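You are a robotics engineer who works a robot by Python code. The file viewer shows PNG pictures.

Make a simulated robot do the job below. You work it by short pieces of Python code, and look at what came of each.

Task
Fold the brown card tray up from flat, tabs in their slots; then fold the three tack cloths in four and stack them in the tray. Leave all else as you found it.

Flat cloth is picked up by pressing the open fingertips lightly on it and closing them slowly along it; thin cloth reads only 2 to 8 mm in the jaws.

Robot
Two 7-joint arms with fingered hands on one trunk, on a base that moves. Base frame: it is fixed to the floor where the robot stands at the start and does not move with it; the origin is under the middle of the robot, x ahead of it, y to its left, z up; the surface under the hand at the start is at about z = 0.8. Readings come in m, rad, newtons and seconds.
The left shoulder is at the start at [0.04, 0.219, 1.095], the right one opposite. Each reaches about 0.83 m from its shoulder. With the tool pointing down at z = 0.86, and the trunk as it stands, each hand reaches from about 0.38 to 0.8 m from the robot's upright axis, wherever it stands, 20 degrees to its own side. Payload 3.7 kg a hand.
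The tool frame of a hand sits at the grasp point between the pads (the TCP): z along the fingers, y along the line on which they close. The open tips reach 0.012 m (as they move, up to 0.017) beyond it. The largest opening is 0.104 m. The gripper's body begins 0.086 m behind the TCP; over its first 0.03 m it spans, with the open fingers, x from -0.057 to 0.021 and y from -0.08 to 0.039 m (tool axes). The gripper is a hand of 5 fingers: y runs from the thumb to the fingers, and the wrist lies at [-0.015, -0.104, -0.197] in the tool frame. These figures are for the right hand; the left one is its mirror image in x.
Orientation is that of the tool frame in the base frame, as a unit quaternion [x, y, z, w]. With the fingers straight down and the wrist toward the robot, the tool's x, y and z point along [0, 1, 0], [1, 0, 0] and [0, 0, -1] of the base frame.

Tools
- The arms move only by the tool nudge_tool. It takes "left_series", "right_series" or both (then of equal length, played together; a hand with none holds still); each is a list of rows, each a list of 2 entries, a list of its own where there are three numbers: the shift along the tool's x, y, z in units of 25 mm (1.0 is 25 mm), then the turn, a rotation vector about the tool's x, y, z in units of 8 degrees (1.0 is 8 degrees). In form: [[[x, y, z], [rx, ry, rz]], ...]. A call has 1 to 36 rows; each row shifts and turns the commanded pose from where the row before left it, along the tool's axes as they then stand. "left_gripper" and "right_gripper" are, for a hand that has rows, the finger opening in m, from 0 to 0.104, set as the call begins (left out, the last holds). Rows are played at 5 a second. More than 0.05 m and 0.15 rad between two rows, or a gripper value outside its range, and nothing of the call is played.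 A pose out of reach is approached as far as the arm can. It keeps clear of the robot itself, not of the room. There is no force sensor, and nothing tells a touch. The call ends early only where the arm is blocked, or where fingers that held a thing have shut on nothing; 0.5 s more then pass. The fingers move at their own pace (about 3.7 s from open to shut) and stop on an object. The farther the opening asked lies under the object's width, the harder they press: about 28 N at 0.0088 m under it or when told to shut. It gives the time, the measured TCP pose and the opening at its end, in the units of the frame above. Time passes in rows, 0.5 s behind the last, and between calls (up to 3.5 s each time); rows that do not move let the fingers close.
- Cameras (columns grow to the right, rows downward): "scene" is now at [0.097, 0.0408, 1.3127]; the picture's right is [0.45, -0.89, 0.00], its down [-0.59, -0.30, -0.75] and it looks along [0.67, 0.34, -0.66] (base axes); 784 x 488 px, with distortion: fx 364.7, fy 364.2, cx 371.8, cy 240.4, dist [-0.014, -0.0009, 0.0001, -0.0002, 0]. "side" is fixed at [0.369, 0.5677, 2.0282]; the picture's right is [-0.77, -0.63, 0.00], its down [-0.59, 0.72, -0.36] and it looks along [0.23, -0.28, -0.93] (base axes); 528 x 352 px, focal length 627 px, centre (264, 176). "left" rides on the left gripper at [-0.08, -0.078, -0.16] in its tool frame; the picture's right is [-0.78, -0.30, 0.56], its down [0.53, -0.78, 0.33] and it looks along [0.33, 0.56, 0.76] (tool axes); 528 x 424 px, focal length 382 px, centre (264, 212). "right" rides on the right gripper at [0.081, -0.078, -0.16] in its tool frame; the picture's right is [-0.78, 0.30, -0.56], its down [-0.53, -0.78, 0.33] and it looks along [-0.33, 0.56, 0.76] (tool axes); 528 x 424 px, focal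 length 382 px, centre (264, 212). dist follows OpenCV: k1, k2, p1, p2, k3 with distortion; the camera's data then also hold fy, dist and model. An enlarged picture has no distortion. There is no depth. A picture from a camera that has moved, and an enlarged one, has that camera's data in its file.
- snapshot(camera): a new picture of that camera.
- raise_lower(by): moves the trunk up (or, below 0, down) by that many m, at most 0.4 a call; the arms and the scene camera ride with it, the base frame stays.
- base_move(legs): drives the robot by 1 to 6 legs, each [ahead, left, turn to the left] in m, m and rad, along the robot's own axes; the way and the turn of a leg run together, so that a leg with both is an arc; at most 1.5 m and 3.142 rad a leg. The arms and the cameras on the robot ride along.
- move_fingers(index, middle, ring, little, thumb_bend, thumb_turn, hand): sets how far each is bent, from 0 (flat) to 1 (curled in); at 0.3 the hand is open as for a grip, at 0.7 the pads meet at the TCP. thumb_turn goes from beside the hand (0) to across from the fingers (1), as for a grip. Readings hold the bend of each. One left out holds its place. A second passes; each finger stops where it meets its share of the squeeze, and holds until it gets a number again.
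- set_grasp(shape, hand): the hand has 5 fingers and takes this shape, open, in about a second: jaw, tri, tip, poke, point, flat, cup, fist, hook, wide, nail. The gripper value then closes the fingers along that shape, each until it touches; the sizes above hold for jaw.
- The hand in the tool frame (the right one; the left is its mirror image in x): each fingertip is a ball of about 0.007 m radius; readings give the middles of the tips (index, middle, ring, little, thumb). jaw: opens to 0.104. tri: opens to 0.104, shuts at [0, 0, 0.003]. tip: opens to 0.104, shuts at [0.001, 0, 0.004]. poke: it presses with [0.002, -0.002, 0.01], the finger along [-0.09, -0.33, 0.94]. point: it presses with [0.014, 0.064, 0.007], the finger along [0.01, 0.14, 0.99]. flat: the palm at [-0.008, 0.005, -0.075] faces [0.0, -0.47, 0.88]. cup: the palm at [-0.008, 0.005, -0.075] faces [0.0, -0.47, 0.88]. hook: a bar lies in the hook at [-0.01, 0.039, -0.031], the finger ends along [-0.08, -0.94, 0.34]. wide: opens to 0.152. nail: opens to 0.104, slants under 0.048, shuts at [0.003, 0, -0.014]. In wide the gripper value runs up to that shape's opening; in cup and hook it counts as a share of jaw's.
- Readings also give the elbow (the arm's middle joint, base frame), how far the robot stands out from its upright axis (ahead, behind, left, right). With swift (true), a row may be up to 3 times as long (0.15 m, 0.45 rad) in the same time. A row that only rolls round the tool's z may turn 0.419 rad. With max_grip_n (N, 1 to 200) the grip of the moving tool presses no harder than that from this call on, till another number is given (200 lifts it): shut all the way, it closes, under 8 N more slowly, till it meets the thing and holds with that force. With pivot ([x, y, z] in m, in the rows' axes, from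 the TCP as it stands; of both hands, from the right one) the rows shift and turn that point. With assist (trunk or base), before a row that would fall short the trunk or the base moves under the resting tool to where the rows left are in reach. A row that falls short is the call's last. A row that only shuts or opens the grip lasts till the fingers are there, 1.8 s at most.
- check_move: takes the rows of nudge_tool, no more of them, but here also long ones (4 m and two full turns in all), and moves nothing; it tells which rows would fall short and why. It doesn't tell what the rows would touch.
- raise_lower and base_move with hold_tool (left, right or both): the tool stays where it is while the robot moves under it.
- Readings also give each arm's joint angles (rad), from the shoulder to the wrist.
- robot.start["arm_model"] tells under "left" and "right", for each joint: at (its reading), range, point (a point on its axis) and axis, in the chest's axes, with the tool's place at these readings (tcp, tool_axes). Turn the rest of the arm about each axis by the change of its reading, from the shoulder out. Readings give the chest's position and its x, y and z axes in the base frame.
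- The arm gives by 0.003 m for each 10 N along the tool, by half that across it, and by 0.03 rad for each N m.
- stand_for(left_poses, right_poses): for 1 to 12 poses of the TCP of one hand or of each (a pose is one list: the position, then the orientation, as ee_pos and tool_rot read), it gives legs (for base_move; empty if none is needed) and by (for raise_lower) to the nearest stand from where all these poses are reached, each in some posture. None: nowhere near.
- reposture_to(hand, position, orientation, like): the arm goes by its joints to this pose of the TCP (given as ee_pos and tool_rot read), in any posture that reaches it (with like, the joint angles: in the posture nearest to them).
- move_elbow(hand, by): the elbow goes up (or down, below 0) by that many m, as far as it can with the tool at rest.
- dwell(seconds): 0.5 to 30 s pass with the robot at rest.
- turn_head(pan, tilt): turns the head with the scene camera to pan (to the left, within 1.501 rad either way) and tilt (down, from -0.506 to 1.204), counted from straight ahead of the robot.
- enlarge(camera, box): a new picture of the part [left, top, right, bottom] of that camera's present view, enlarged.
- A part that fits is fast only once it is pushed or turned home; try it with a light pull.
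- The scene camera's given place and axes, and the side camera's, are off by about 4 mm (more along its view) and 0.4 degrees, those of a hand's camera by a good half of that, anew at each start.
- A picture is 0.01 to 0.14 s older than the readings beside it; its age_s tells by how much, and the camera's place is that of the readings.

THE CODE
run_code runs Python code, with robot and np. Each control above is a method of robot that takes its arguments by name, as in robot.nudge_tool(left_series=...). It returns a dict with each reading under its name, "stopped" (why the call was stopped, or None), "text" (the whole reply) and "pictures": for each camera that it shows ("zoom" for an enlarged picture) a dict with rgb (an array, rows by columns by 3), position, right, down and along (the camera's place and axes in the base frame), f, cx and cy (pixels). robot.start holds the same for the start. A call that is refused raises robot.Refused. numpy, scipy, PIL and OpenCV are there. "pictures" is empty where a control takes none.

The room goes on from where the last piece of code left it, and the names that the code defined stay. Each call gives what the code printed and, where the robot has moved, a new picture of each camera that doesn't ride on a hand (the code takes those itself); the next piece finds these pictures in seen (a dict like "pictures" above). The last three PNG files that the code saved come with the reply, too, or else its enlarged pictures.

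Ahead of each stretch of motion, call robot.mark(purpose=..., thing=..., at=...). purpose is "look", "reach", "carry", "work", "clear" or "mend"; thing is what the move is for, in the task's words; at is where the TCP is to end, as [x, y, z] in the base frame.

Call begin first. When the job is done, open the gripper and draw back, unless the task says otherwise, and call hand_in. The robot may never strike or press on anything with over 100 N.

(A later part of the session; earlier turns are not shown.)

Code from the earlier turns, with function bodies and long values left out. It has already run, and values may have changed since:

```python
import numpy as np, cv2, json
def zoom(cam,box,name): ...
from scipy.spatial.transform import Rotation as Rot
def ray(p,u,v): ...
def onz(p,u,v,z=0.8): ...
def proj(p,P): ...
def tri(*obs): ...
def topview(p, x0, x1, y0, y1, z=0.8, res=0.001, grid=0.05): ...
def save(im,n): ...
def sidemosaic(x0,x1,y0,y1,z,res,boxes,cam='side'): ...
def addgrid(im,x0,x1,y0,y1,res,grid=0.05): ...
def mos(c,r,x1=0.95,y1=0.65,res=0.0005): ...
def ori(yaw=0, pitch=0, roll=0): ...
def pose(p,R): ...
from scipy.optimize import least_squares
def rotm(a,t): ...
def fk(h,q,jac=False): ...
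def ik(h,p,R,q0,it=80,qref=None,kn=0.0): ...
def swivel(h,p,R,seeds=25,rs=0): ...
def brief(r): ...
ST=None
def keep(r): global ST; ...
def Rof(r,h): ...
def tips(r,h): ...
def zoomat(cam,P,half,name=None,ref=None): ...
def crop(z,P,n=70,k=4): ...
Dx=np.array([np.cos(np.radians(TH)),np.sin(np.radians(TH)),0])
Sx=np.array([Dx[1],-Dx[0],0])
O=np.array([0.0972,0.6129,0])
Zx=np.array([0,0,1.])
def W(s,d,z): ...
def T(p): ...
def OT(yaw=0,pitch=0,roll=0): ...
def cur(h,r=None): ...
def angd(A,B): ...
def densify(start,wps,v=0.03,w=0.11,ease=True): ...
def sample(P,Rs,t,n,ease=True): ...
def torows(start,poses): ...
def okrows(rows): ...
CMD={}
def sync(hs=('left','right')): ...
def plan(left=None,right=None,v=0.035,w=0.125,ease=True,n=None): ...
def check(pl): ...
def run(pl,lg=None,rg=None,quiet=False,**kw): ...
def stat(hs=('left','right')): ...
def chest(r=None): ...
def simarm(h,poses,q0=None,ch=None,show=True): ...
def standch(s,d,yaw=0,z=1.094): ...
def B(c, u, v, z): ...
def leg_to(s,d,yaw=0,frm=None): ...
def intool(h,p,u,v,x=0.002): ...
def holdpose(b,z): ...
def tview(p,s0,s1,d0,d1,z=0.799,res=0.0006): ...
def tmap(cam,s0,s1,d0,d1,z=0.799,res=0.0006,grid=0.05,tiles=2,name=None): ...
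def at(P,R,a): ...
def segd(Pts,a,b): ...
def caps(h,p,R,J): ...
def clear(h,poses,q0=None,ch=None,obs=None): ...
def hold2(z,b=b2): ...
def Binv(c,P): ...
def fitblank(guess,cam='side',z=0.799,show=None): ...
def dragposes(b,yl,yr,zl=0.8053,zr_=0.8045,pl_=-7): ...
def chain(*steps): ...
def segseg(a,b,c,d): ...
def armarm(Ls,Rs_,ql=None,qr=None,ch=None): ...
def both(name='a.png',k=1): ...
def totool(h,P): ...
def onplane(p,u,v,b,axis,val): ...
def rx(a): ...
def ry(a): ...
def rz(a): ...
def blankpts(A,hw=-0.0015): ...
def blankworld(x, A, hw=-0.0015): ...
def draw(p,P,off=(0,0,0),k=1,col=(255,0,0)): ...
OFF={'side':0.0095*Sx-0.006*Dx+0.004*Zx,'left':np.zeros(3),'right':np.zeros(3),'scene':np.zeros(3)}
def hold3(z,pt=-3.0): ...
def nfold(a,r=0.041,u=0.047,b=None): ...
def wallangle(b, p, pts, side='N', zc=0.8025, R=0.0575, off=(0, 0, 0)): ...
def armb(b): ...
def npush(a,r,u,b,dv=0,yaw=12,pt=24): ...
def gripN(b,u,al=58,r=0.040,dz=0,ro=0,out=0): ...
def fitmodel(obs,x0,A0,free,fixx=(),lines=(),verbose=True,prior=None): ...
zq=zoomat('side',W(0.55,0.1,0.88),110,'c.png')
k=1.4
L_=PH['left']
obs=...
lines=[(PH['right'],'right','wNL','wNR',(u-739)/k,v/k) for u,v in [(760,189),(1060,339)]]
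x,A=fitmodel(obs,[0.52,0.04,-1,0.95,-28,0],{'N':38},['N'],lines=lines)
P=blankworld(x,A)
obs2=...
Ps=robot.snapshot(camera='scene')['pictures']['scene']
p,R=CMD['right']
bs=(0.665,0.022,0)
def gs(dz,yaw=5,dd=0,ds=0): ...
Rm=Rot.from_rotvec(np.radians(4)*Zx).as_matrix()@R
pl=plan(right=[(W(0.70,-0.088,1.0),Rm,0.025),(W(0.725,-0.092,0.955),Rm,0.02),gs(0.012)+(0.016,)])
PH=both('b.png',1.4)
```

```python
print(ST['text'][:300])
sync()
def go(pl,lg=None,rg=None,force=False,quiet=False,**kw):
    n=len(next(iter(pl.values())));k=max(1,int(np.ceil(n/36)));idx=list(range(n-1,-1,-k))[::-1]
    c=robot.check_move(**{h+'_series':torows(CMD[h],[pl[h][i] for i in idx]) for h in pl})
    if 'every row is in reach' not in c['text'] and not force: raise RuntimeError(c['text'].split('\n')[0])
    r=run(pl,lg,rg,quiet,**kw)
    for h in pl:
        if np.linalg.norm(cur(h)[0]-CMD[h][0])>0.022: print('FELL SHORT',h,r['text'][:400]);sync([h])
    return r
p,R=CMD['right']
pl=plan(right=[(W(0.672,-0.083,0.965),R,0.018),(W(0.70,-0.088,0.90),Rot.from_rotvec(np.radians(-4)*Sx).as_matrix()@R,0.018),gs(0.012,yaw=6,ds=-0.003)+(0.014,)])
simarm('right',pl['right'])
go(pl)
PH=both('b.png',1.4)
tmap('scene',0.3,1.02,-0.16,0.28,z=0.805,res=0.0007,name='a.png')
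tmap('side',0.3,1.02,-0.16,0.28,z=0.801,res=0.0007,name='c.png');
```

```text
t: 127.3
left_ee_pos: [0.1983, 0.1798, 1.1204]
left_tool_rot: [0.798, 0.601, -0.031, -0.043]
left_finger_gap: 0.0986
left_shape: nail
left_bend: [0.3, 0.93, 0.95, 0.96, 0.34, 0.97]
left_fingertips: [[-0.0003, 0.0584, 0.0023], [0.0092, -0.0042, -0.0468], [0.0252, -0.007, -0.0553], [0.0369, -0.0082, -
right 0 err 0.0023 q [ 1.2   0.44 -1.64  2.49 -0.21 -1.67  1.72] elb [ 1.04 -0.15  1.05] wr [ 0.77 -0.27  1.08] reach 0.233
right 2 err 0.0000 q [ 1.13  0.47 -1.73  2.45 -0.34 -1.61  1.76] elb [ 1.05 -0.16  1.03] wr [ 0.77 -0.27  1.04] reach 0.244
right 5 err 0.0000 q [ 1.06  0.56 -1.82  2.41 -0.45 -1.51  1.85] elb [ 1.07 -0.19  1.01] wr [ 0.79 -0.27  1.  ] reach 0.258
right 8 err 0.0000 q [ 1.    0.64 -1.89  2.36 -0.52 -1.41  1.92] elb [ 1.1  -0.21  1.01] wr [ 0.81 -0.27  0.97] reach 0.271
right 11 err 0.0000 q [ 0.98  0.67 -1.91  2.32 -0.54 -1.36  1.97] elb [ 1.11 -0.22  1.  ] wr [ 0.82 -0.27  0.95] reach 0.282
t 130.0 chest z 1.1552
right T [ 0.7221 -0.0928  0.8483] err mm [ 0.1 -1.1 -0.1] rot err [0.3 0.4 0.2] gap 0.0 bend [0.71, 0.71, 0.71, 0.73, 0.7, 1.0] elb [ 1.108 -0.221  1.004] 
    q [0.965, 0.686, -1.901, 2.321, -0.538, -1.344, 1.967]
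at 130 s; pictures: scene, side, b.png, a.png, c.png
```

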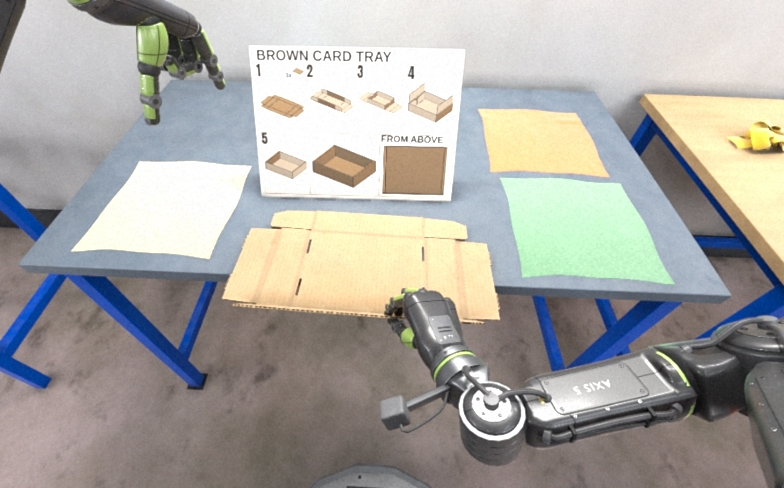

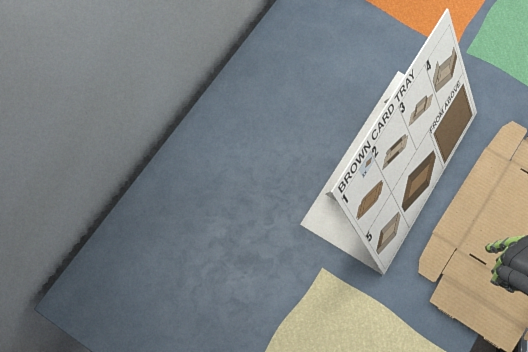

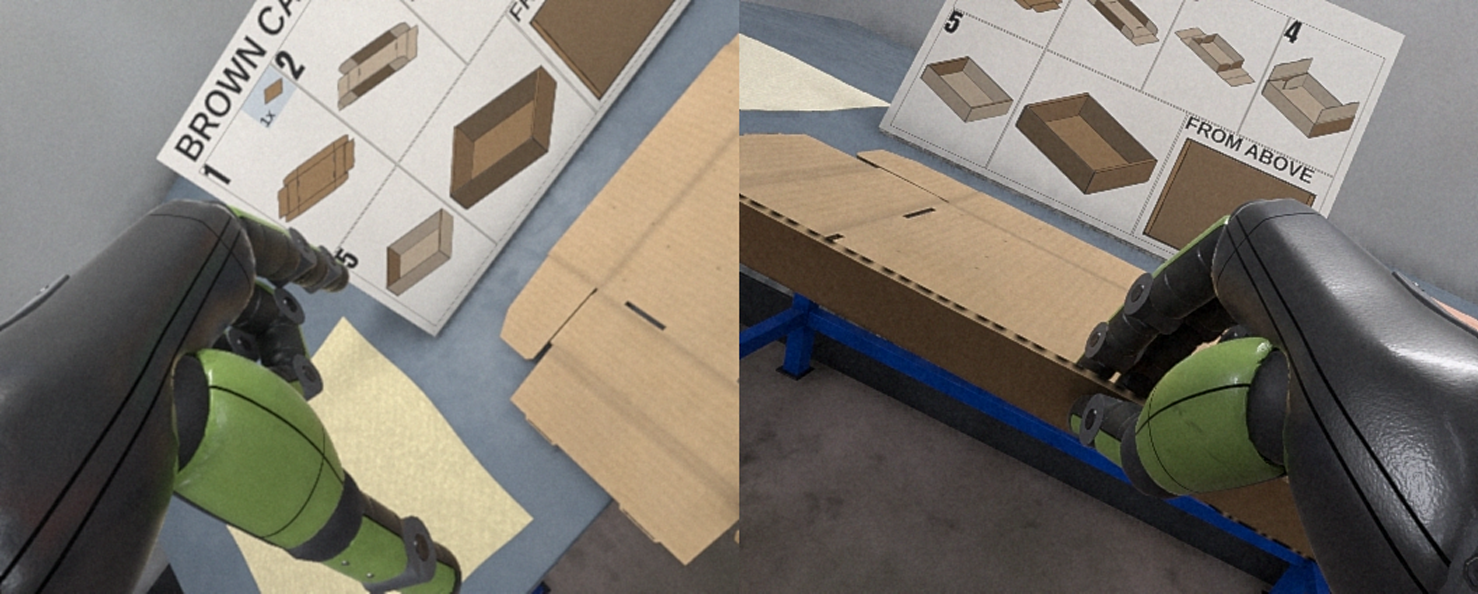

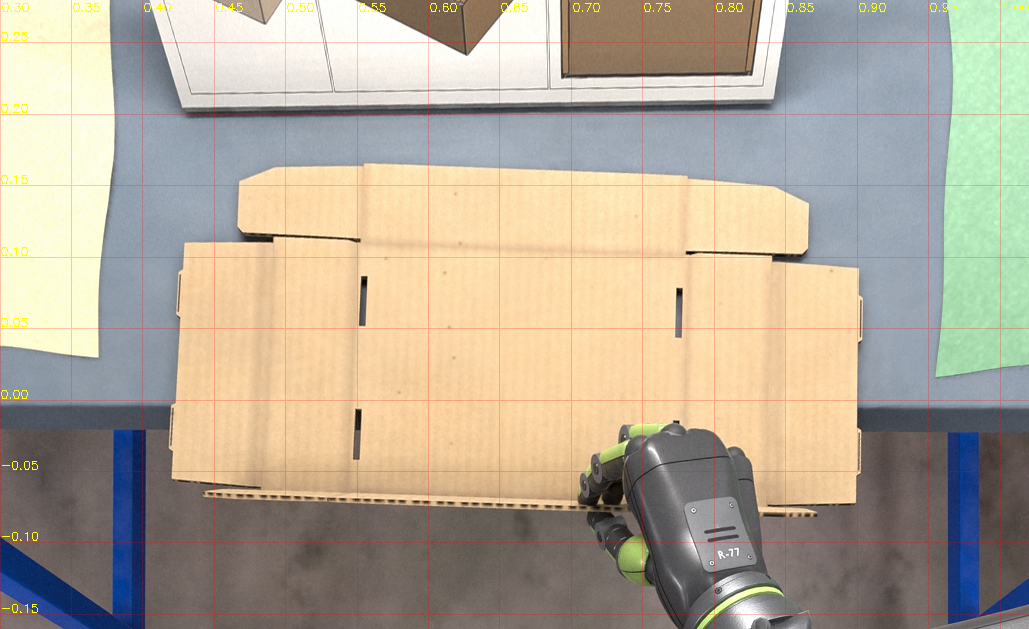

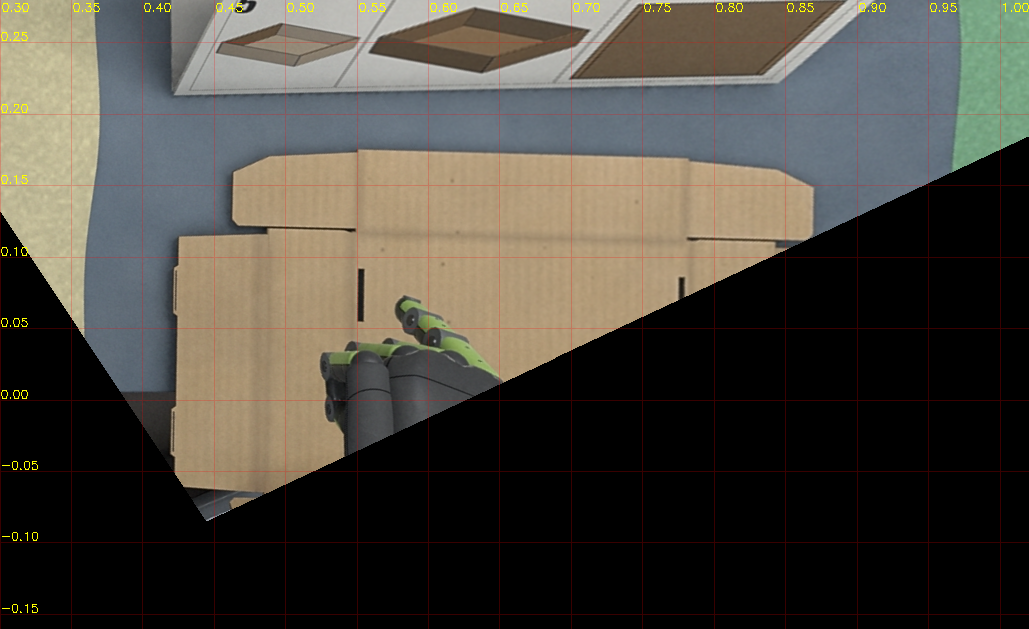

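```python
robot.mark(purpose='reach',thing='brown card tray',at=list(B(bs,-0.06,0.16,0.81)))
keep(robot.move_fingers(hand='left',index=0.79,middle=0.79,ring=0.79,little=0.79,thumb_bend=0.3,thumb_turn=1.0))
print(ST['left_fingertips'],ST['left_bend'],ST['left_shape'])
zs=zoomat('scene',cur('left')[0]+[0,0,0.02],45,'a.png')
zl=zoomat('left',cur('left')[0]+[0,0,0.02],120,'b.png')
zb=zoomat('scene',B(bs,0,0,0.81),90);save(cv2.resize(zb['rgb'],None,fx=1.5,fy=1.5,interpolation=cv2.INTER_CUBIC),'c.png')
```

```text
[[-0.0058, 0.0057, 0.0014], [0.0091, -0.01, -0.0315], [0.0252, -0.0122, -0.0368], [0.0335, -0.0105, -0.0461], [-0.0014, -0.06, 0.002]] [0.71, 0.86, 0.86, 0.88, 0.34, 0.98] fingers
at 131 s; pictures: scene, side, a.png, b.png, c.png
```

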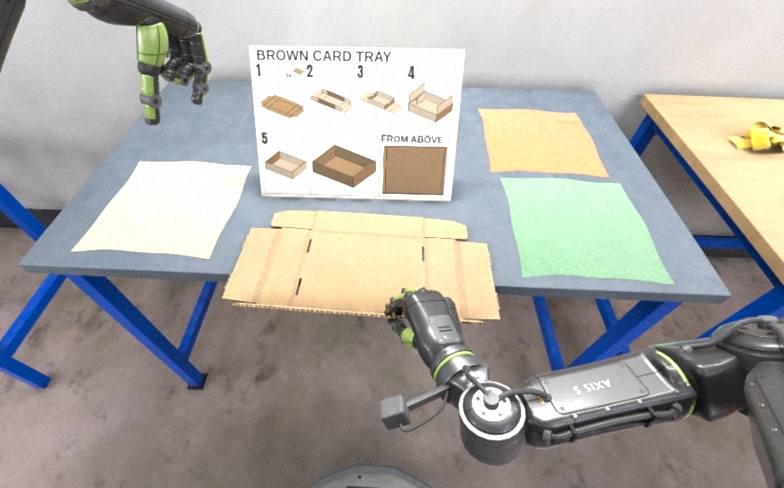

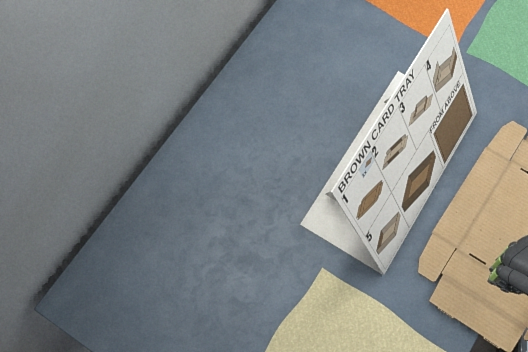

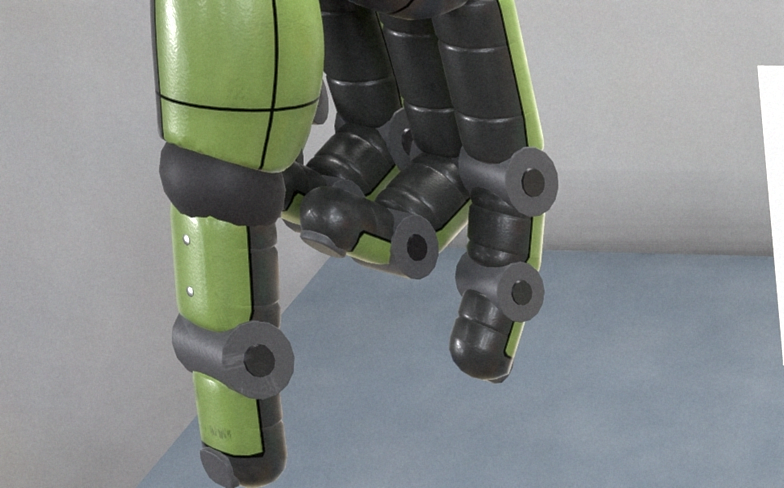

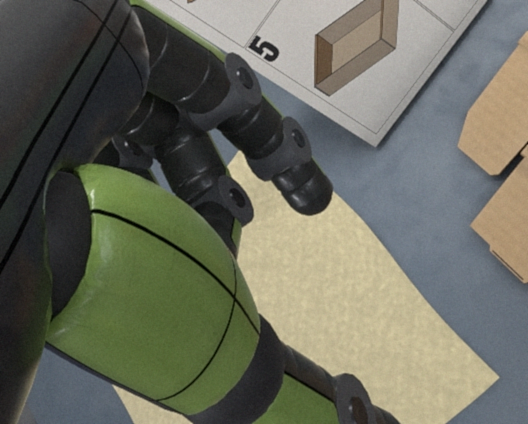

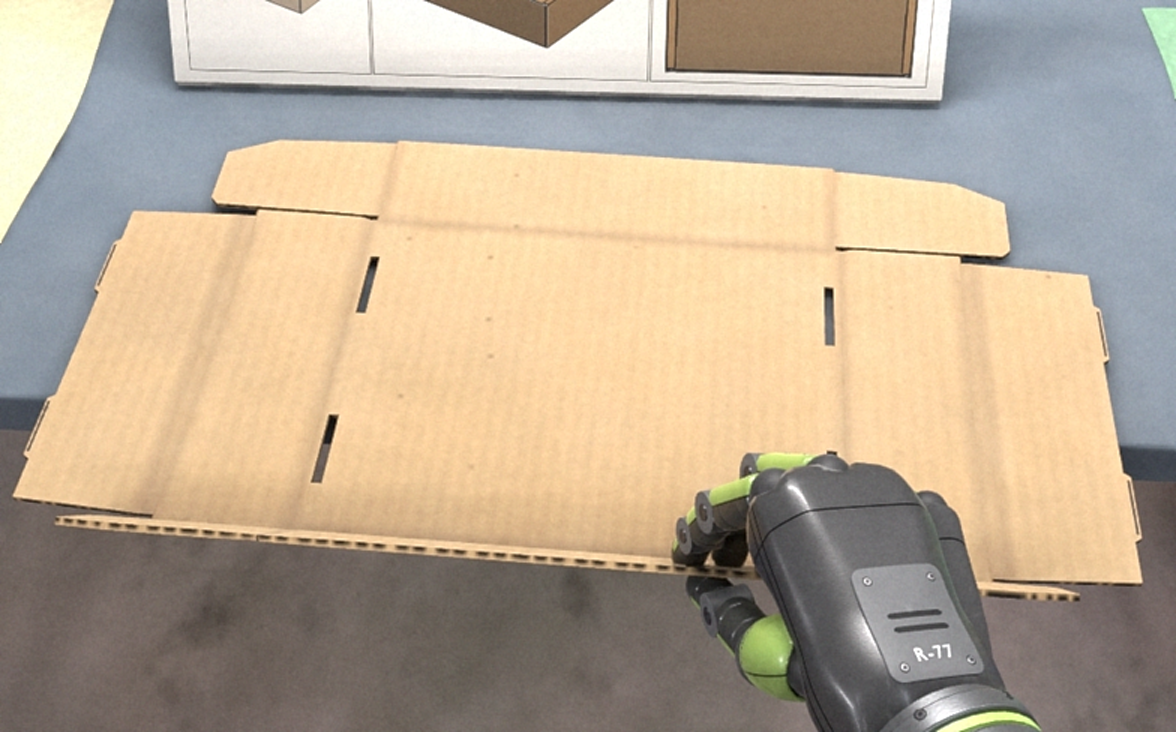

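```python
r=robot.snapshot(camera='left');print(r.keys(),r['text'])
zs=zoomat('scene',cur('left')[0]+[0,0,0.02],45,'a.png')
zl=zoomat('left',cur('left')[0]+[0,0,0.02],120,'b.png')
k=1.4;L_=PH['left'];R_=PH['right']
obs=[(L_,'left',n,u/k,v/k) for n,u,v in [('scFL',645,315),('cFL',596,290),('wFL',548,249),('iFL',511,399),('iNL',685,565),('e2FL',499,330)]]
obs+=[(R_,'right',n,(u-739)/k,v/k) for n,u,v in [('scFL',918,213),('cFL',951,202),('iFL',808,135)]]
lines=[(R_,'right','wNL','wNR',(u-739)/k,v/k) for u,v in [(760,205),(1060,357)]]
x,A=fitmodel(obs,[0.663,0.02,-2,0.81,-3,0],{'N':55},['N'],lines=lines,prior=lambda x,A,P:[3*(P['wFL'][2]-0.805),3*(P['wFR'][2]-0.805)])
P=blankworld(x,A)
so=[(n,u/1.5,v/1.5) for n,u,v in [('scFL',367.5,284),('scNL',324.5,448),('scFR',829,316),('cFL',377,218),('cFR',835,247),('wFL',398,142),('wFR',834,169),('iFL',133,211),('iNL',14,495),('iFR',1087,276),('iNR',1141,582)]]
OFF['scene']=np.zeros(3)
for n,u,v in so:
    o,d=ray(zb,u,v);q=P[n]-o;print(n,(T(O+q-d*(q@d))*1e3).round(1))
print({n:T(P[n]).round(3) for n in ('wFL','wFR','cFL','cNL','cNR')})
```

```text
dict_keys(['stopped', 'text', 'taken', 'pictures']) taken
pose [ 0.6679  0.0164 -3.4067  0.8075 -0.9407  0.0014] {'N': 65.2} max res mm 5.2
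scFL [4.  2.6 1. ]
scNL [ 1.6 -0.3 -0.6]
scFR [ 8.1 -1.5 -0.1]
cFL [3.3 3.  1.7]
cFR [11.5 -2.   0. ]
wFL [4.6 4.7 3.4]
wFR [12.8  0.1  2. ]
iFL [4.4 5.2 2.4]
iNL [ 0.3  0.  -0.1]
iFR [11.9 -3.8  1.2]
iNR [ 6.5 -9.6 -2.8]
{'wFL': array([0.559, 0.173, 0.805]), 'wFR': array([0.795, 0.159, 0.805]), 'cFL': array([0.555, 0.116, 0.806]), 'cNL': array([ 0.544, -0.069,  0.809]), 'cNR': array([ 0.781, -0.083,  0.809])}
at 131 s; pictures: a.png, b.png
```

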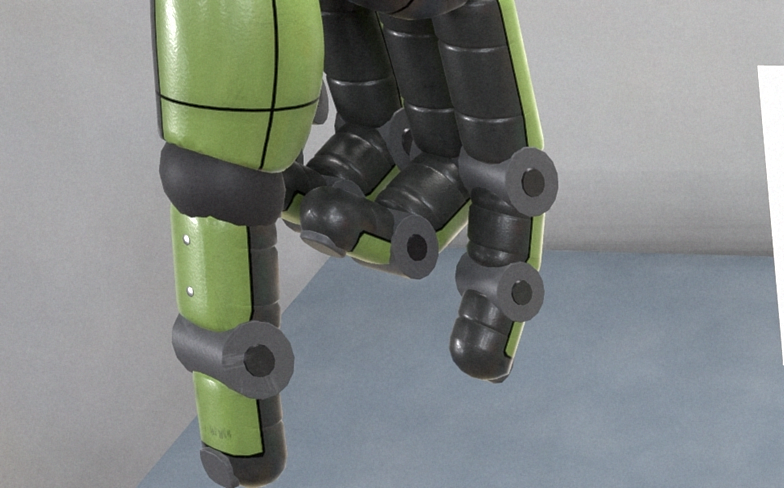

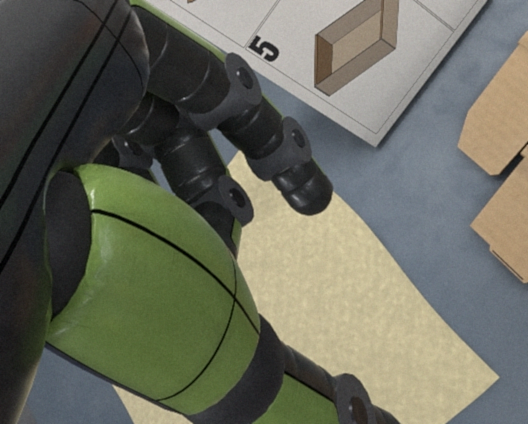

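```python
def corr(p,c):
    q=dict(p);Rc=np.array([p['right'],p['down'],p['along']]).T;Rn=Rc@Rot.from_rotvec(c[3:6]).as_matrix()
    q['position']=np.array(p['position'])+Rc@c[:3];q['right'],q['down'],q['along']=Rn.T;return q
CC={'scene':np.zeros(6),'left':np.zeros(6),'right':np.zeros(6),'side':np.zeros(6)}
allobs=obs+[(zb,'scene',n,u,v) for n,u,v in so]
tl=tips(ST,'left');tr=tips(ST,'right')
fo=[(zs,'scene',tl[0],482,349),(zs,'scene',tl[4],246,457),(zl,'left',tl[0],308,193),(zb,'scene',tr[4],705/1.5,594/1.5)]
def rs(p,X,u,v):
    o,d=ray(p,u,v);q=X-o;return q-d*(q@d)
def f(y):
    x=y[:6];c={'scene':y[7:13],'left':y[13:19],'right':y[19:25]};P=blankworld(x,{'N':y[6]});r=[]
    for p,cam,n,u,v in allobs: r+=list(rs(corr(p,c[cam]),P[n],u,v)/0.0007)
    for p,cam,X,u,v in fo: r+=list(rs(corr(p,c[cam]),X,u,v)/0.002)
    for p,cam,a,b,u,v in lines:
        o,d=ray(corr(p,c[cam]),u,v);nn=np.cross(d,P[b]-P[a]);r.append((P[a]-o)@nn/np.linalg.norm(nn)/0.001)
    r+=[(P['wFL'][2]-0.8045)/0.0015,(P['wFR'][2]-0.8045)/0.0015,(P['wFR'][2]-P['wFL'][2])/0.0005]
    r+=list(c['scene']/[.004,.004,.012,.007,.007,.007])+list(c['left']/[.0035,.0035,.005,.007,.007,.007])+list(c['right']/[.0035,.0035,.005,.007,.007,.007])
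    return np.array(r)
s=least_squares(f,np.r_[x,58,np.zeros(18)],x_scale=np.r_[.001,.001,.5,.001,.5,.5,1,np.full(18,.001)]);y=s.x
print(y[:7],'\nscene',y[7:13],'\nleft',y[13:19],'\nright',y[19:25],np.abs(s.fun).max())
CC['scene']=y[7:13].copy();xb=y[:6].copy()
P=blankworld(xb,{'N':y[6]});print({n:T(P[n]).round(4) for n in ('wFL','wFR','cFL','cNL','cNR')})
Pc=corr(Ps,CC['scene'])
print('corners',[T(onz(Pc,u,v,0.8015)) for u,v in [(19,266),(729,294),(596,92),(170,80)]],'board',[T(onz(Pc,u,v,0.8015)) for u,v in [(453,200),(261,197)]])
```

```text
[ 0.6679  0.0212 -2.3556  0.8087 -1.8875 -0.0408 59.8138] 
scene [-0.0013  0.0037 -0.0129  0.0111  0.0094  0.0011] 
left [ 0.001  -0.0015  0.0056 -0.0065 -0.003  -0.0128] 
right [-0.0008 -0.0014  0.0044  0.0042 -0.0094 -0.0052] 6.045916163534104
{'wFL': array([0.5558, 0.1759, 0.8037]), 'wFR': array([0.7922, 0.1662, 0.8039]), 'cFL': array([0.5535, 0.1185, 0.8056]), 'cNL': array([ 0.5459, -0.0663,  0.8117]), 'cNR': array([ 0.7823, -0.076 ,  0.8119])}
corners [array([0.0047, 0.0009, 0.8015]), array([1.3458, 0.0012, 0.8015]), array([1.3637, 0.7486, 0.8015]), array([-0.0015,  0.7469,  0.8015])] board [array([0.8577, 0.2265, 0.8015]), array([0.4254, 0.2144, 0.8015])]
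at 131 s; pictures: none, as the robot has not moved
```

```python
def snap(cam): return corr(robot.snapshot(camera=cam)['pictures'][cam],CC[cam])
def enl(cam,box): return corr(robot.enlarge(camera=cam,box=[int(a) for a in box])['pictures']['zoom'],CC[cam])
def zoomat(cam,P,half,name=None,ref=None):
    p=ref if ref is not None else snap(cam)
    u,v=proj(p,P)[0];H,Wd=p['rgb'].shape[:2];hw=half*Wd/H
    u=min(max(u,hw),Wd-hw);v=min(max(v,half),H-half)
    z=enl(cam,[u-hw,v-half,u+hw,v+half])
    if name: save(z['rgb'],name)
    return z
def tmap(cam,s0,s1,d0,d1,z=0.804,res=0.0006,grid=0.05,tiles=2,name=None):
    p=snap(cam);h,w=p['rgb'].shape[:2];off=OFF[cam]
    def sh(q): q=dict(q);q['position']=q['position']+off;return q
    p=sh(p);acc,mk=tview(p,s0,s1,d0,d1,z,res);acc=acc*1e-3;wt=mk*1e-3
    ss=np.linspace(s0,s1,tiles+1);ds=np.linspace(d0,d1,tiles+1)
    for i in range(tiles):
        for j in range(tiles):
            C=np.array([W(ss[i+a],ds[j+b],z) for a in (0,1) for b in (0,1)])
            if ((C-p['position'])@p['along']).min()<0.03: continue
            uv=proj(p,C);lo=np.maximum(uv.min(0)-3,0);hi=np.minimum(uv.max(0)+3,[w,h])
            if (hi-lo).min()<12: continue
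            q=sh(enl(cam,[lo[0],lo[1],hi[0],hi[1]]))
            im,m=tview(q,s0,s1,d0,d1,z,res);g=q['f']/p['f']
            gain=1.0;acc=acc+im*float(g**4);wt=wt+m*g**4
    im=(acc/np.maximum(wt,1e-6)).clip(0,255).astype('uint8');H,Wd=im.shape[:2];ov=im.copy()
    if grid:
        gs_=np.arange(np.ceil(s0/grid)*grid,s1,grid);gd=np.arange(np.ceil(d0/grid)*grid,d1,grid)
        for d in gd: r=int((d1-d)/res);cv2.line(ov,(0,r),(Wd,r),(255,0,0),1)
        for s in gs_: c=int((s-s0)/res);cv2.line(ov,(c,0),(c,H),(255,0,0),1)
        im=cv2.addWeighted(im,0.78,ov,0.22,0)
        for d in gd: r=int((d1-d)/res);cv2.putText(im,'%.2f'%d,(0,r-2),0,0.4,(255,0,255),1)
        for s in gs_: c=int((s-s0)/res);cv2.putText(im,'%.2f'%s,(c+1,11),0,0.4,(255,0,255),1)
    if name: save(im,name)
    return im
OFF['side']=0.002*Sx+0.001*Dx+0.004*Zx
bq=(0.668,-0.004,-2.4)
HK=np.array([0.008,-0.008,-0.013])
p,R=CMD['right'];Rr=(p-0.025*Dx-0.008*Zx,R)
Lh=at(B(bq,-0.065,0.168,0.85),OT(-2.4,-8),HK)
pl=plan(left=[(W(0.53,0.12,1.0),OT(-12,-7)),Lh],right=[Rr],v=0.035)
clear('left',pl['left']);simarm('left',pl['left']);armarm(pl['left'],pl['right'])
go(pl)
print(ST['left_fingertips'])
PH=both('b.png',1.4)
zs=zoomat('scene',cur('left')[0],50,'a.png')
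```

```text
left board clearance {'upper': 0.363, 'fore': 0.182, 'wrist': 0.136, 'palm': 0.039, 'fing': -0.007, 'cam': 0.174} lowest elbow 1.03 max err 0.0000 limit margin 0.23
left 0 err 0.0000 q [ 1.39  0.77 -0.72  1.6   1.25 -1.77  0.26] elb [ 0.27 -0.19  1.13] wr [ 0.4  -0.01  1.32] reach 0.455
left 2 err 0.0000 q [ 1.33  0.69 -0.8   1.58  1.13 -1.69  0.37] elb [ 0.3  -0.18  1.11] wr [0.45 0.02 1.27] reach 0.459
left 5 err 0.0000 q [ 1.24  0.54 -0.91  1.48  0.94 -1.56  0.51] elb [ 0.34 -0.16  1.08] wr [0.51 0.05 1.2 ] reach 0.479
left 8 err 0.0000 q [ 1.17  0.38 -1.    1.28  0.78 -1.41  0.61] elb [ 0.38 -0.15  1.05] wr [0.56 0.08 1.11] reach 0.513
left 11 err 0.0000 q [ 1.12  0.23 -1.05  1.06  0.68 -1.27  0.67] elb [ 0.43 -0.14  1.03] wr [0.6  0.1  1.05] reach 0.547
arm-arm [(('cam', 'fing'), (0.189, 11)), (('fore', 'fing'), (0.199, 11)), (('wrist', 'fing'), (0.206, 11)), (('upper', 'cam'), (0.211, 11))]
t 134.9 chest z 1.1548
left T [0.6188 0.1725 0.8368] err mm [0.5 0.1 0.8] rot err [ 0.1 -0.   0.1] gap 0.0359 bend [0.79, 0.79, 0.79, 0.79, 0.3, 0.98] elb [ 0.429 -0.143  1.027] 
    q [1.115, 0.23, -1.047, 1.068, 0.672, -1.276, 0.675]
right T [ 0.7227 -0.1178  0.8395] err mm [ 0.7 -1.1 -0.9] rot err [0.3 0.4 0.2] gap 0.0 bend [0.71, 0.71, 0.71, 0.73, 0.7, 1.0] elb [ 1.105 -0.228  0.991] 
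    q [0.913, 0.672, -1.946, 2.347, -0.616, -1.408, 1.965]
[[-0.0052, -0.0099, -0.0122], [0.0109, -0.0081, -0.0137], [0.0245, -0.01, -0.0181], [0.035, -0.0079, -0.026], [0.0001, -0.0588, 0.0017]]
at 135 s; pictures: scene, side, b.png, a.png
```

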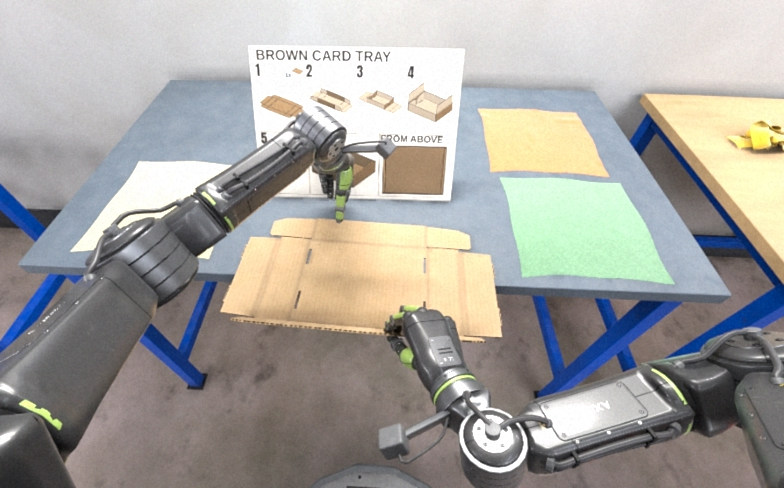

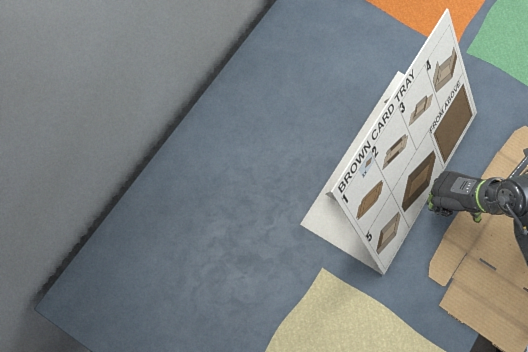

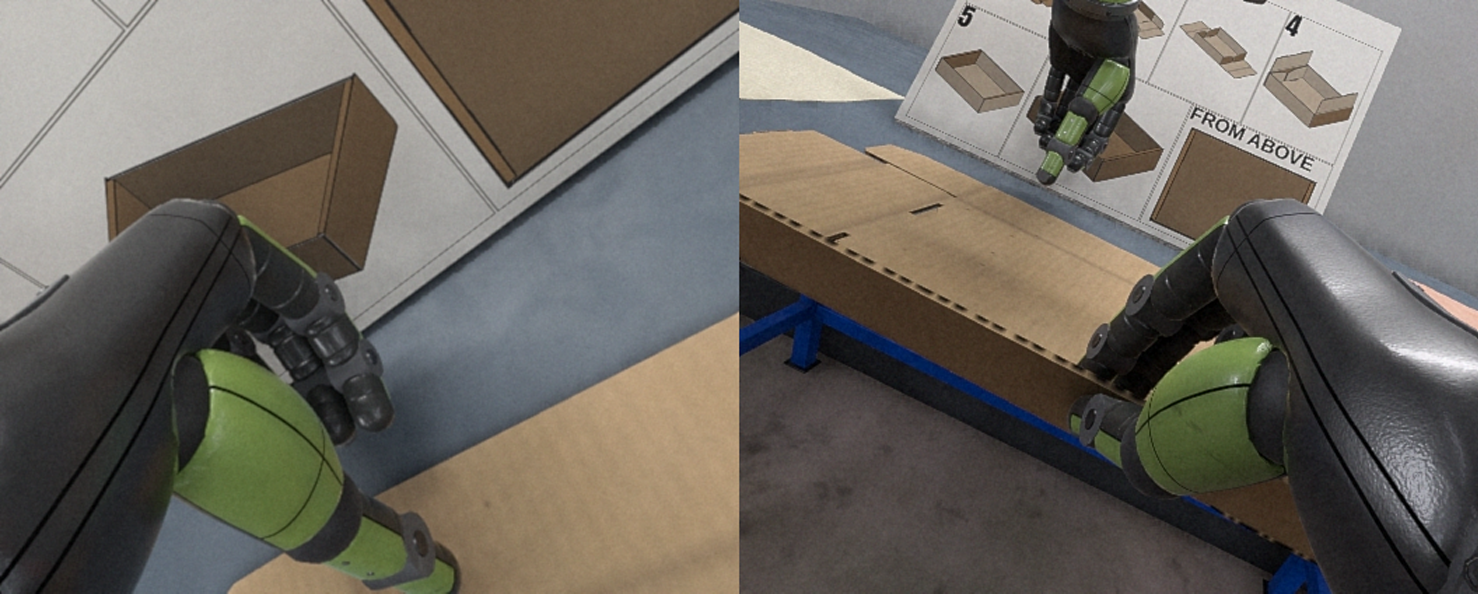

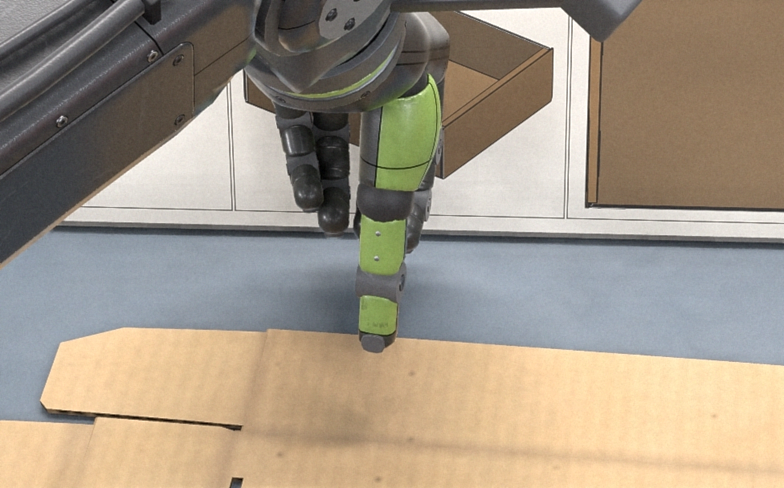

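```python
keep(robot.move_fingers(hand='left',thumb_bend=0.16))
print(ST['left_fingertips'],ST['left_bend'])
k=1.4
print([T(onz(PH['left'],u/k,v/k,0.8055)) for u,v in [(380,494),(735,314)]], 'board',[T(onz(PH['left'],u/k,v/k,0.802)) for u,v in [(372,329),(735,57)]])
print('scene',[T(onz(zs,u,v,0.8045)) for u,v in [(268,329),(780,364),(243,427)]])
zb=zoomat('scene',B(bq,0,0,0.81),90,'a.png')
```

```text
[[-0.0052, -0.0099, -0.0122], [0.0109, -0.0081, -0.0137], [0.0245, -0.01, -0.0181], [0.035, -0.0079, -0.026], [-0.0016, -0.0708, -0.0033]] [0.79, 0.79, 0.79, 0.79, 0.22, 1.0]
[array([0.586 , 0.1481, 0.8055]), array([0.7282, 0.1404, 0.8055])] board [array([0.6133, 0.2124, 0.802 ]), array([0.7835, 0.2156, 0.802 ])]
scene [array([0.5627, 0.1521, 0.8045]), array([0.7858, 0.1419, 0.8045]), array([0.5601, 0.0955, 0.8045])]
at 136 s; pictures: scene, side, a.png
```

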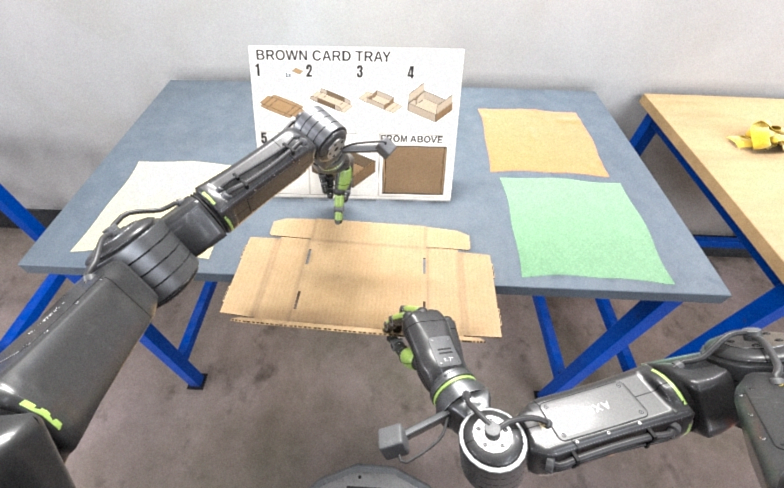

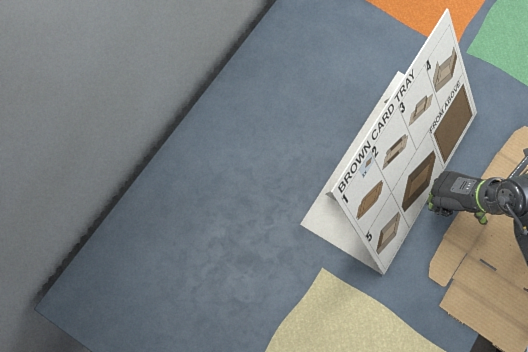

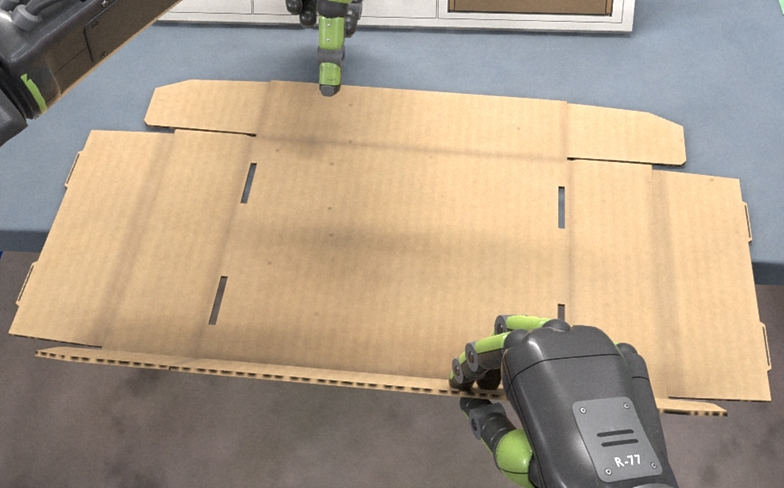

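```python
print(ST.keys())
ps=both('now.png',1)
```

```text
dict_keys(['stopped', 'text', 't', 'left_ee_pos', 'left_tool_rot', 'left_finger_gap', 'left_shape', 'left_bend', 'left_fingertips', 'left_joint angles', 'left_elbow', 'right_ee_pos', 'right_tool_rot', 'right_finger_gap', 'right_shape', 'right_bend', 'right_fingertips', 'right_joint angles', 'right_elbow', 'trunk travel left (down, up)', 'robot x, y, heading', 'stands out', 'chest position', 'chest axes', 'head pan, tilt', 'pictures'])
at 136 s; pictures: now.png
```

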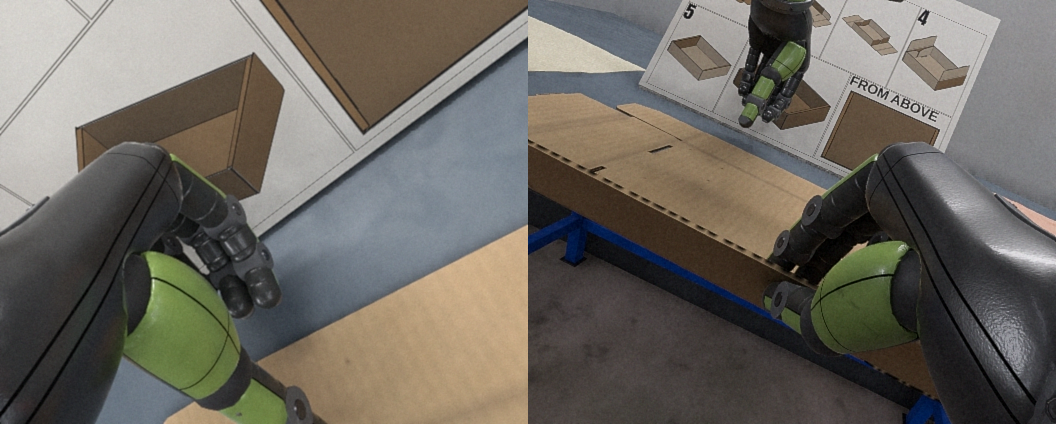

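```python
p=snap('scene');save(p['rgb'],'sc.png')
p2=snap('side');save(cv2.resize(p2['rgb'],None,fx=2,fy=2,interpolation=cv2.INTER_CUBIC),'sd.png')
stat()
print(tips(ST,'left'));print(ST['left_bend'])
```

```text
t 135.9 chest z 1.1548
left T [0.6186 0.1726 0.837 ] err mm [0.3 0.2 1. ] rot err [ 0.1 -0.   0.2] gap 0.0462 bend [0.79, 0.79, 0.79, 0.79, 0.22, 1.0] elb [ 0.428 -0.143  1.027] 
    q [1.115, 0.23, -1.047, 1.068, 0.672, -1.276, 0.675]
right T [ 0.7226 -0.1179  0.8395] err mm [ 0.6 -1.2 -0.9] rot err [0.4 0.4 0.1] gap 0.0 bend [0.71, 0.71, 0.71, 0.73, 0.7, 1.0] elb [ 1.105 -0.228  0.99 ] 
    q [0.911, 0.67, -1.946, 2.347, -0.616, -1.41, 1.967]
[[0.3231 0.009  0.8504]
 [0.3241 0.0252 0.8517]
 [0.322  0.0387 0.8563]
 [0.3245 0.0493 0.8639]
 [0.2615 0.0087 0.8501]]
[0.79, 0.79, 0.79, 0.79, 0.22, 1.0]
at 136 s; pictures: sc.png, sd.png
```

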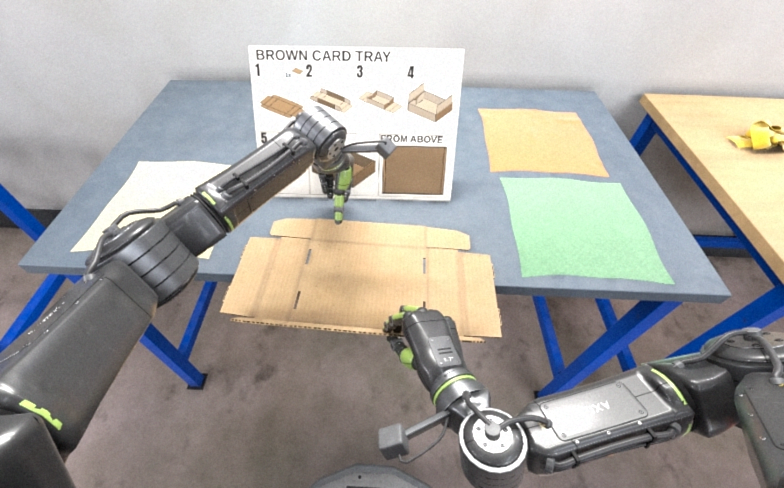

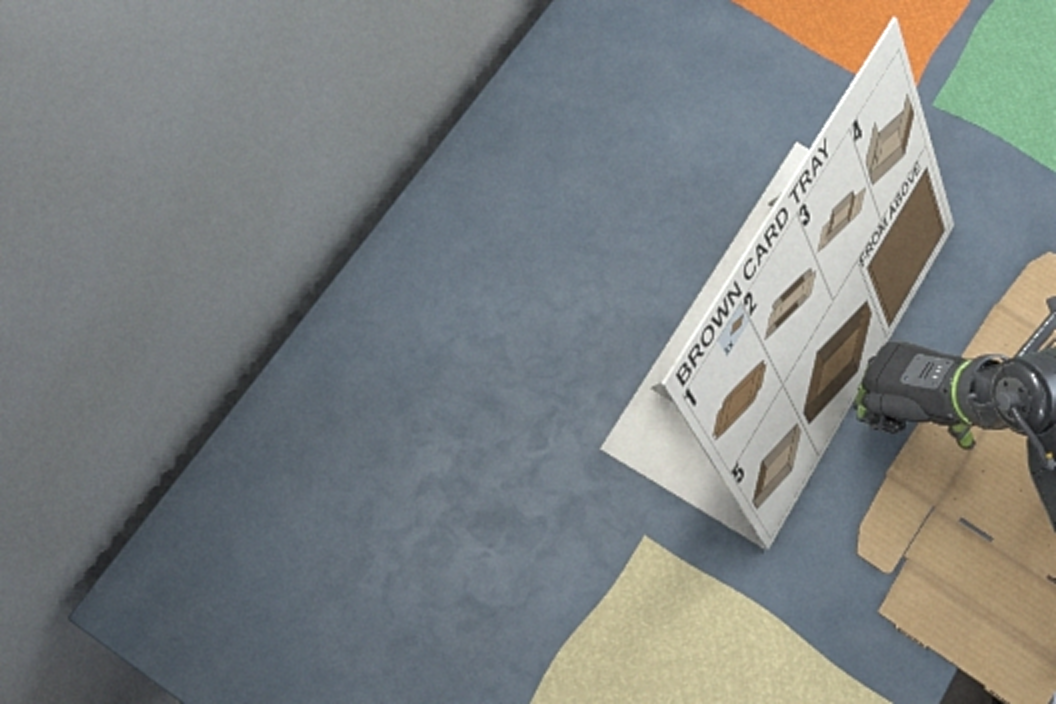

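```python
P=tips(ST,'left')[1]
zr=zoomat('right',P+[0,0,0.02],45,'zr.png') if 'right' in CC else None
if zr is None:
    pr=robot.snapshot(camera='right')['pictures']['right'];u,v=proj(pr,P+[0,0,0.02])[0]
    zr=robot.enlarge(camera='right',box=[u-56,v-45,u+56,v+45])['pictures']['zoom'];save(zr['rgb'],'zr.png')
zl=robot.enlarge(camera='left',box=[120,170,340,347])['pictures']['zoom'];save(zl['rgb'],'zl.png')
zs=zoomat('side',P,32,'zs.png')
print(CC.keys(),OFF)
```

```text
dict_keys(['scene', 'left', 'right', 'side']) {'side': array([ 0.0012, -0.0019,  0.004 ]), 'left': array([0., 0., 0.]), 'right': array([0., 0., 0.]), 'scene': array([0., 0., 0.])}
at 136 s; pictures: zr.png, zl.png, zs.png
```

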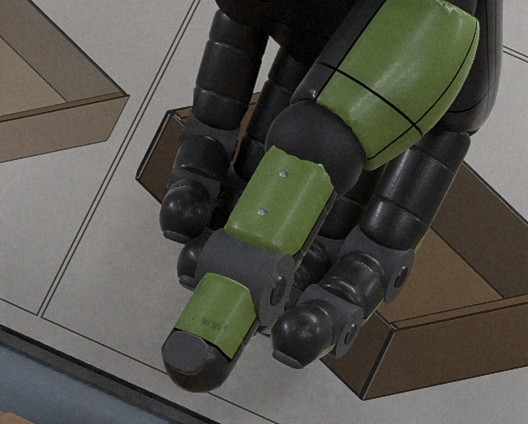

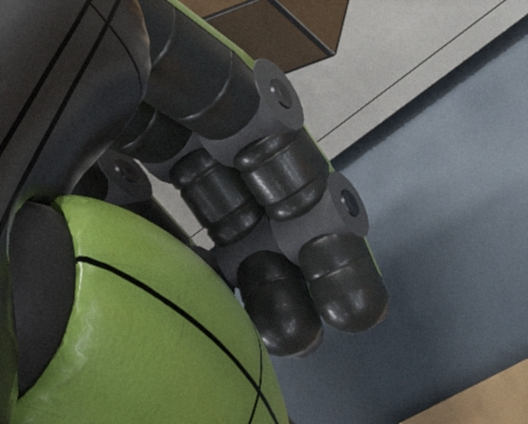

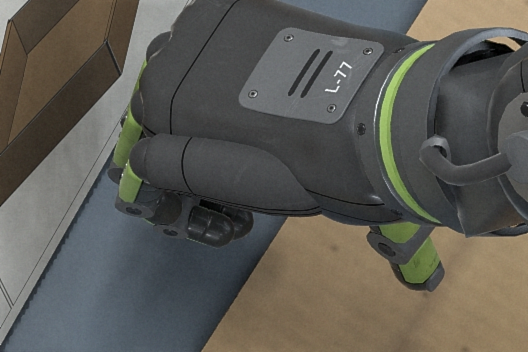

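```python
pL,RL=cur('left')
for nm,a,b in (('DIP',(349,202),(352,333)),('PIP',(281,92),(404,273)),('tip',(346,295),(300,335))):
    X=tri((zl,*a),(zr,*b))
    X=X[0] if isinstance(X,tuple) else X
    print(nm,RL.T@(X-pL))
print(ST['left_fingertips'])
```

```text
DIP [-0.0137  0.0056 -0.016 ]
PIP [-0.0167  0.023  -0.0344]
tip [-0.0045 -0.009  -0.0116]
[[-0.0052, -0.0099, -0.0122], [0.0109, -0.0081, -0.0137], [0.0245, -0.01, -0.0181], [0.035, -0.0079, -0.026], [-0.0016, -0.0708, -0.0033]]
at 136 s; pictures: none, as the robot has not moved
```

```python
FT=np.array(ST['left_fingertips']);FT[4]=[-0.002,-0.078,-0.005]
def about_edge(pose,deg,fwd=0,rotshare=1.0):
    p,R=pose;E=W(0.7,0,0.8);Q=Rot.from_rotvec(Sx*np.radians(deg)).as_matrix()
    Q2=Rot.from_rotvec(Sx*np.radians(deg*rotshare)).as_matrix()
    return (E+Q@(p+Dx*fwd-E),Q2@R)
for ro in (10,-10):
    R=OT(-2.4,-21,ro);print(ro,(FT@R.T)[:,2].round(4), T(W(0,0,0)+R@[0.015,-0.104,-0.197]))
R0=CMD['right']
for dg,fw,sh in ((9.5,0,1),(9.5,0.02,1),(9.5,0.02,0.3)):
    q=about_edge(R0,dg,fw,sh);print(T(q[0]));simarm('right',[q])
```

```text
10 [0.0138 0.0173 0.0244 0.0328 0.0318] [ 0.0225 -0.0275  0.2204]
-10 [0.0156 0.0136 0.0159 0.0206 0.0325] [-0.0542 -0.0242  0.2152]
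[ 0.722  -0.1218  0.8206]
right 0 err 0.0000 q [ 0.82  0.63 -2.02  2.22 -0.9  -1.45  2.01] elb [ 1.1  -0.24  0.97] wr [ 0.82 -0.31  0.89] reach 0.309
[ 0.722  -0.102   0.8239]
right 0 err 0.0001 q [ 0.86  0.64 -1.99  2.2  -0.86 -1.4   2.02] elb [ 1.1  -0.23  0.97] wr [ 0.82 -0.29  0.89] reach 0.314
[ 0.722  -0.102   0.8239]
right 0 err 0.0000 q [ 0.9   0.65 -1.96  2.25 -0.69 -1.37  2.01] elb [ 1.1  -0.23  0.98] wr [ 0.82 -0.28  0.91] reach 0.301
at 136 s; pictures: none, as the robot has not moved
```

```python
RL1=OT(-2.4,-21,-10)
sI=0.628
L1=at(W(sI,0.160,0.832),RL1,FT[0]);L2=at(W(sI,0.159,0.8155),RL1,FT[0]);L3=at(W(sI,0.149,0.8155),RL1,FT[0])
Ra=about_edge(R0,9.5,0,0.7);Rb=about_edge(R0,9.5,0.02,0.7)
pl=chain(dict(left=[L1,L2],right=[Ra],v=0.008,w=0.06),)
clear('left',pl['left']);clear('right',pl['right']);print(len(pl['left']))
robot.mark(purpose='reach',thing='far long wall of the card tray',at=list(L2[0]))
r=go(pl)
ps=both('a.png',1);print(np.array([T(x) for x in tips(ST,'left')]))
zr=zoomat('right',tips(ST,'left')[1],45,'zr.png')
```

```text
left board clearance {'upper': 0.36, 'fore': 0.131, 'wrist': 0.093, 'palm': 0.006, 'fing': -0.027, 'cam': 0.137} lowest elbow 1.03 max err 0.0000 limit margin 0.52
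right board clearance {'upper': 0.485, 'fore': 0.469, 'wrist': 0.429, 'palm': 0.334, 'fing': 0.278, 'cam': 0.491} lowest elbow 0.97 max err 0.0000 limit margin 0.18
8
t 137.9 chest z 1.1548
left T [0.6257 0.1647 0.8014] err mm [-0.   0.8  1.5] rot err [0.1 0.1 0.1] gap 0.0461 bend [0.79, 0.79, 0.79, 0.79, 0.22, 1.0] elb [ 0.465 -0.134  1.034] 
    q [1.141, 0.112, -0.932, 0.674, 0.913, -1.239, 0.4]
right T [ 0.7225 -0.123   0.8203] err mm [ 0.5 -1.2 -0.3] rot err [-0.1  0.4  0.1] gap 0.0 bend [0.71, 0.71, 0.71, 0.73, 0.7, 1.0] elb [ 1.098 -0.241  0.971] 
    q [0.829, 0.648, -1.998, 2.25, -0.838, -1.428, 2.0]
[[0.628  0.1598 0.817 ]
 [0.6138 0.1614 0.8158]
 [0.5979 0.163  0.8174]
 [0.5866 0.1683 0.8221]
 [0.6179 0.0998 0.8297]]
at 138 s; pictures: scene, side, a.png, zr.png
```

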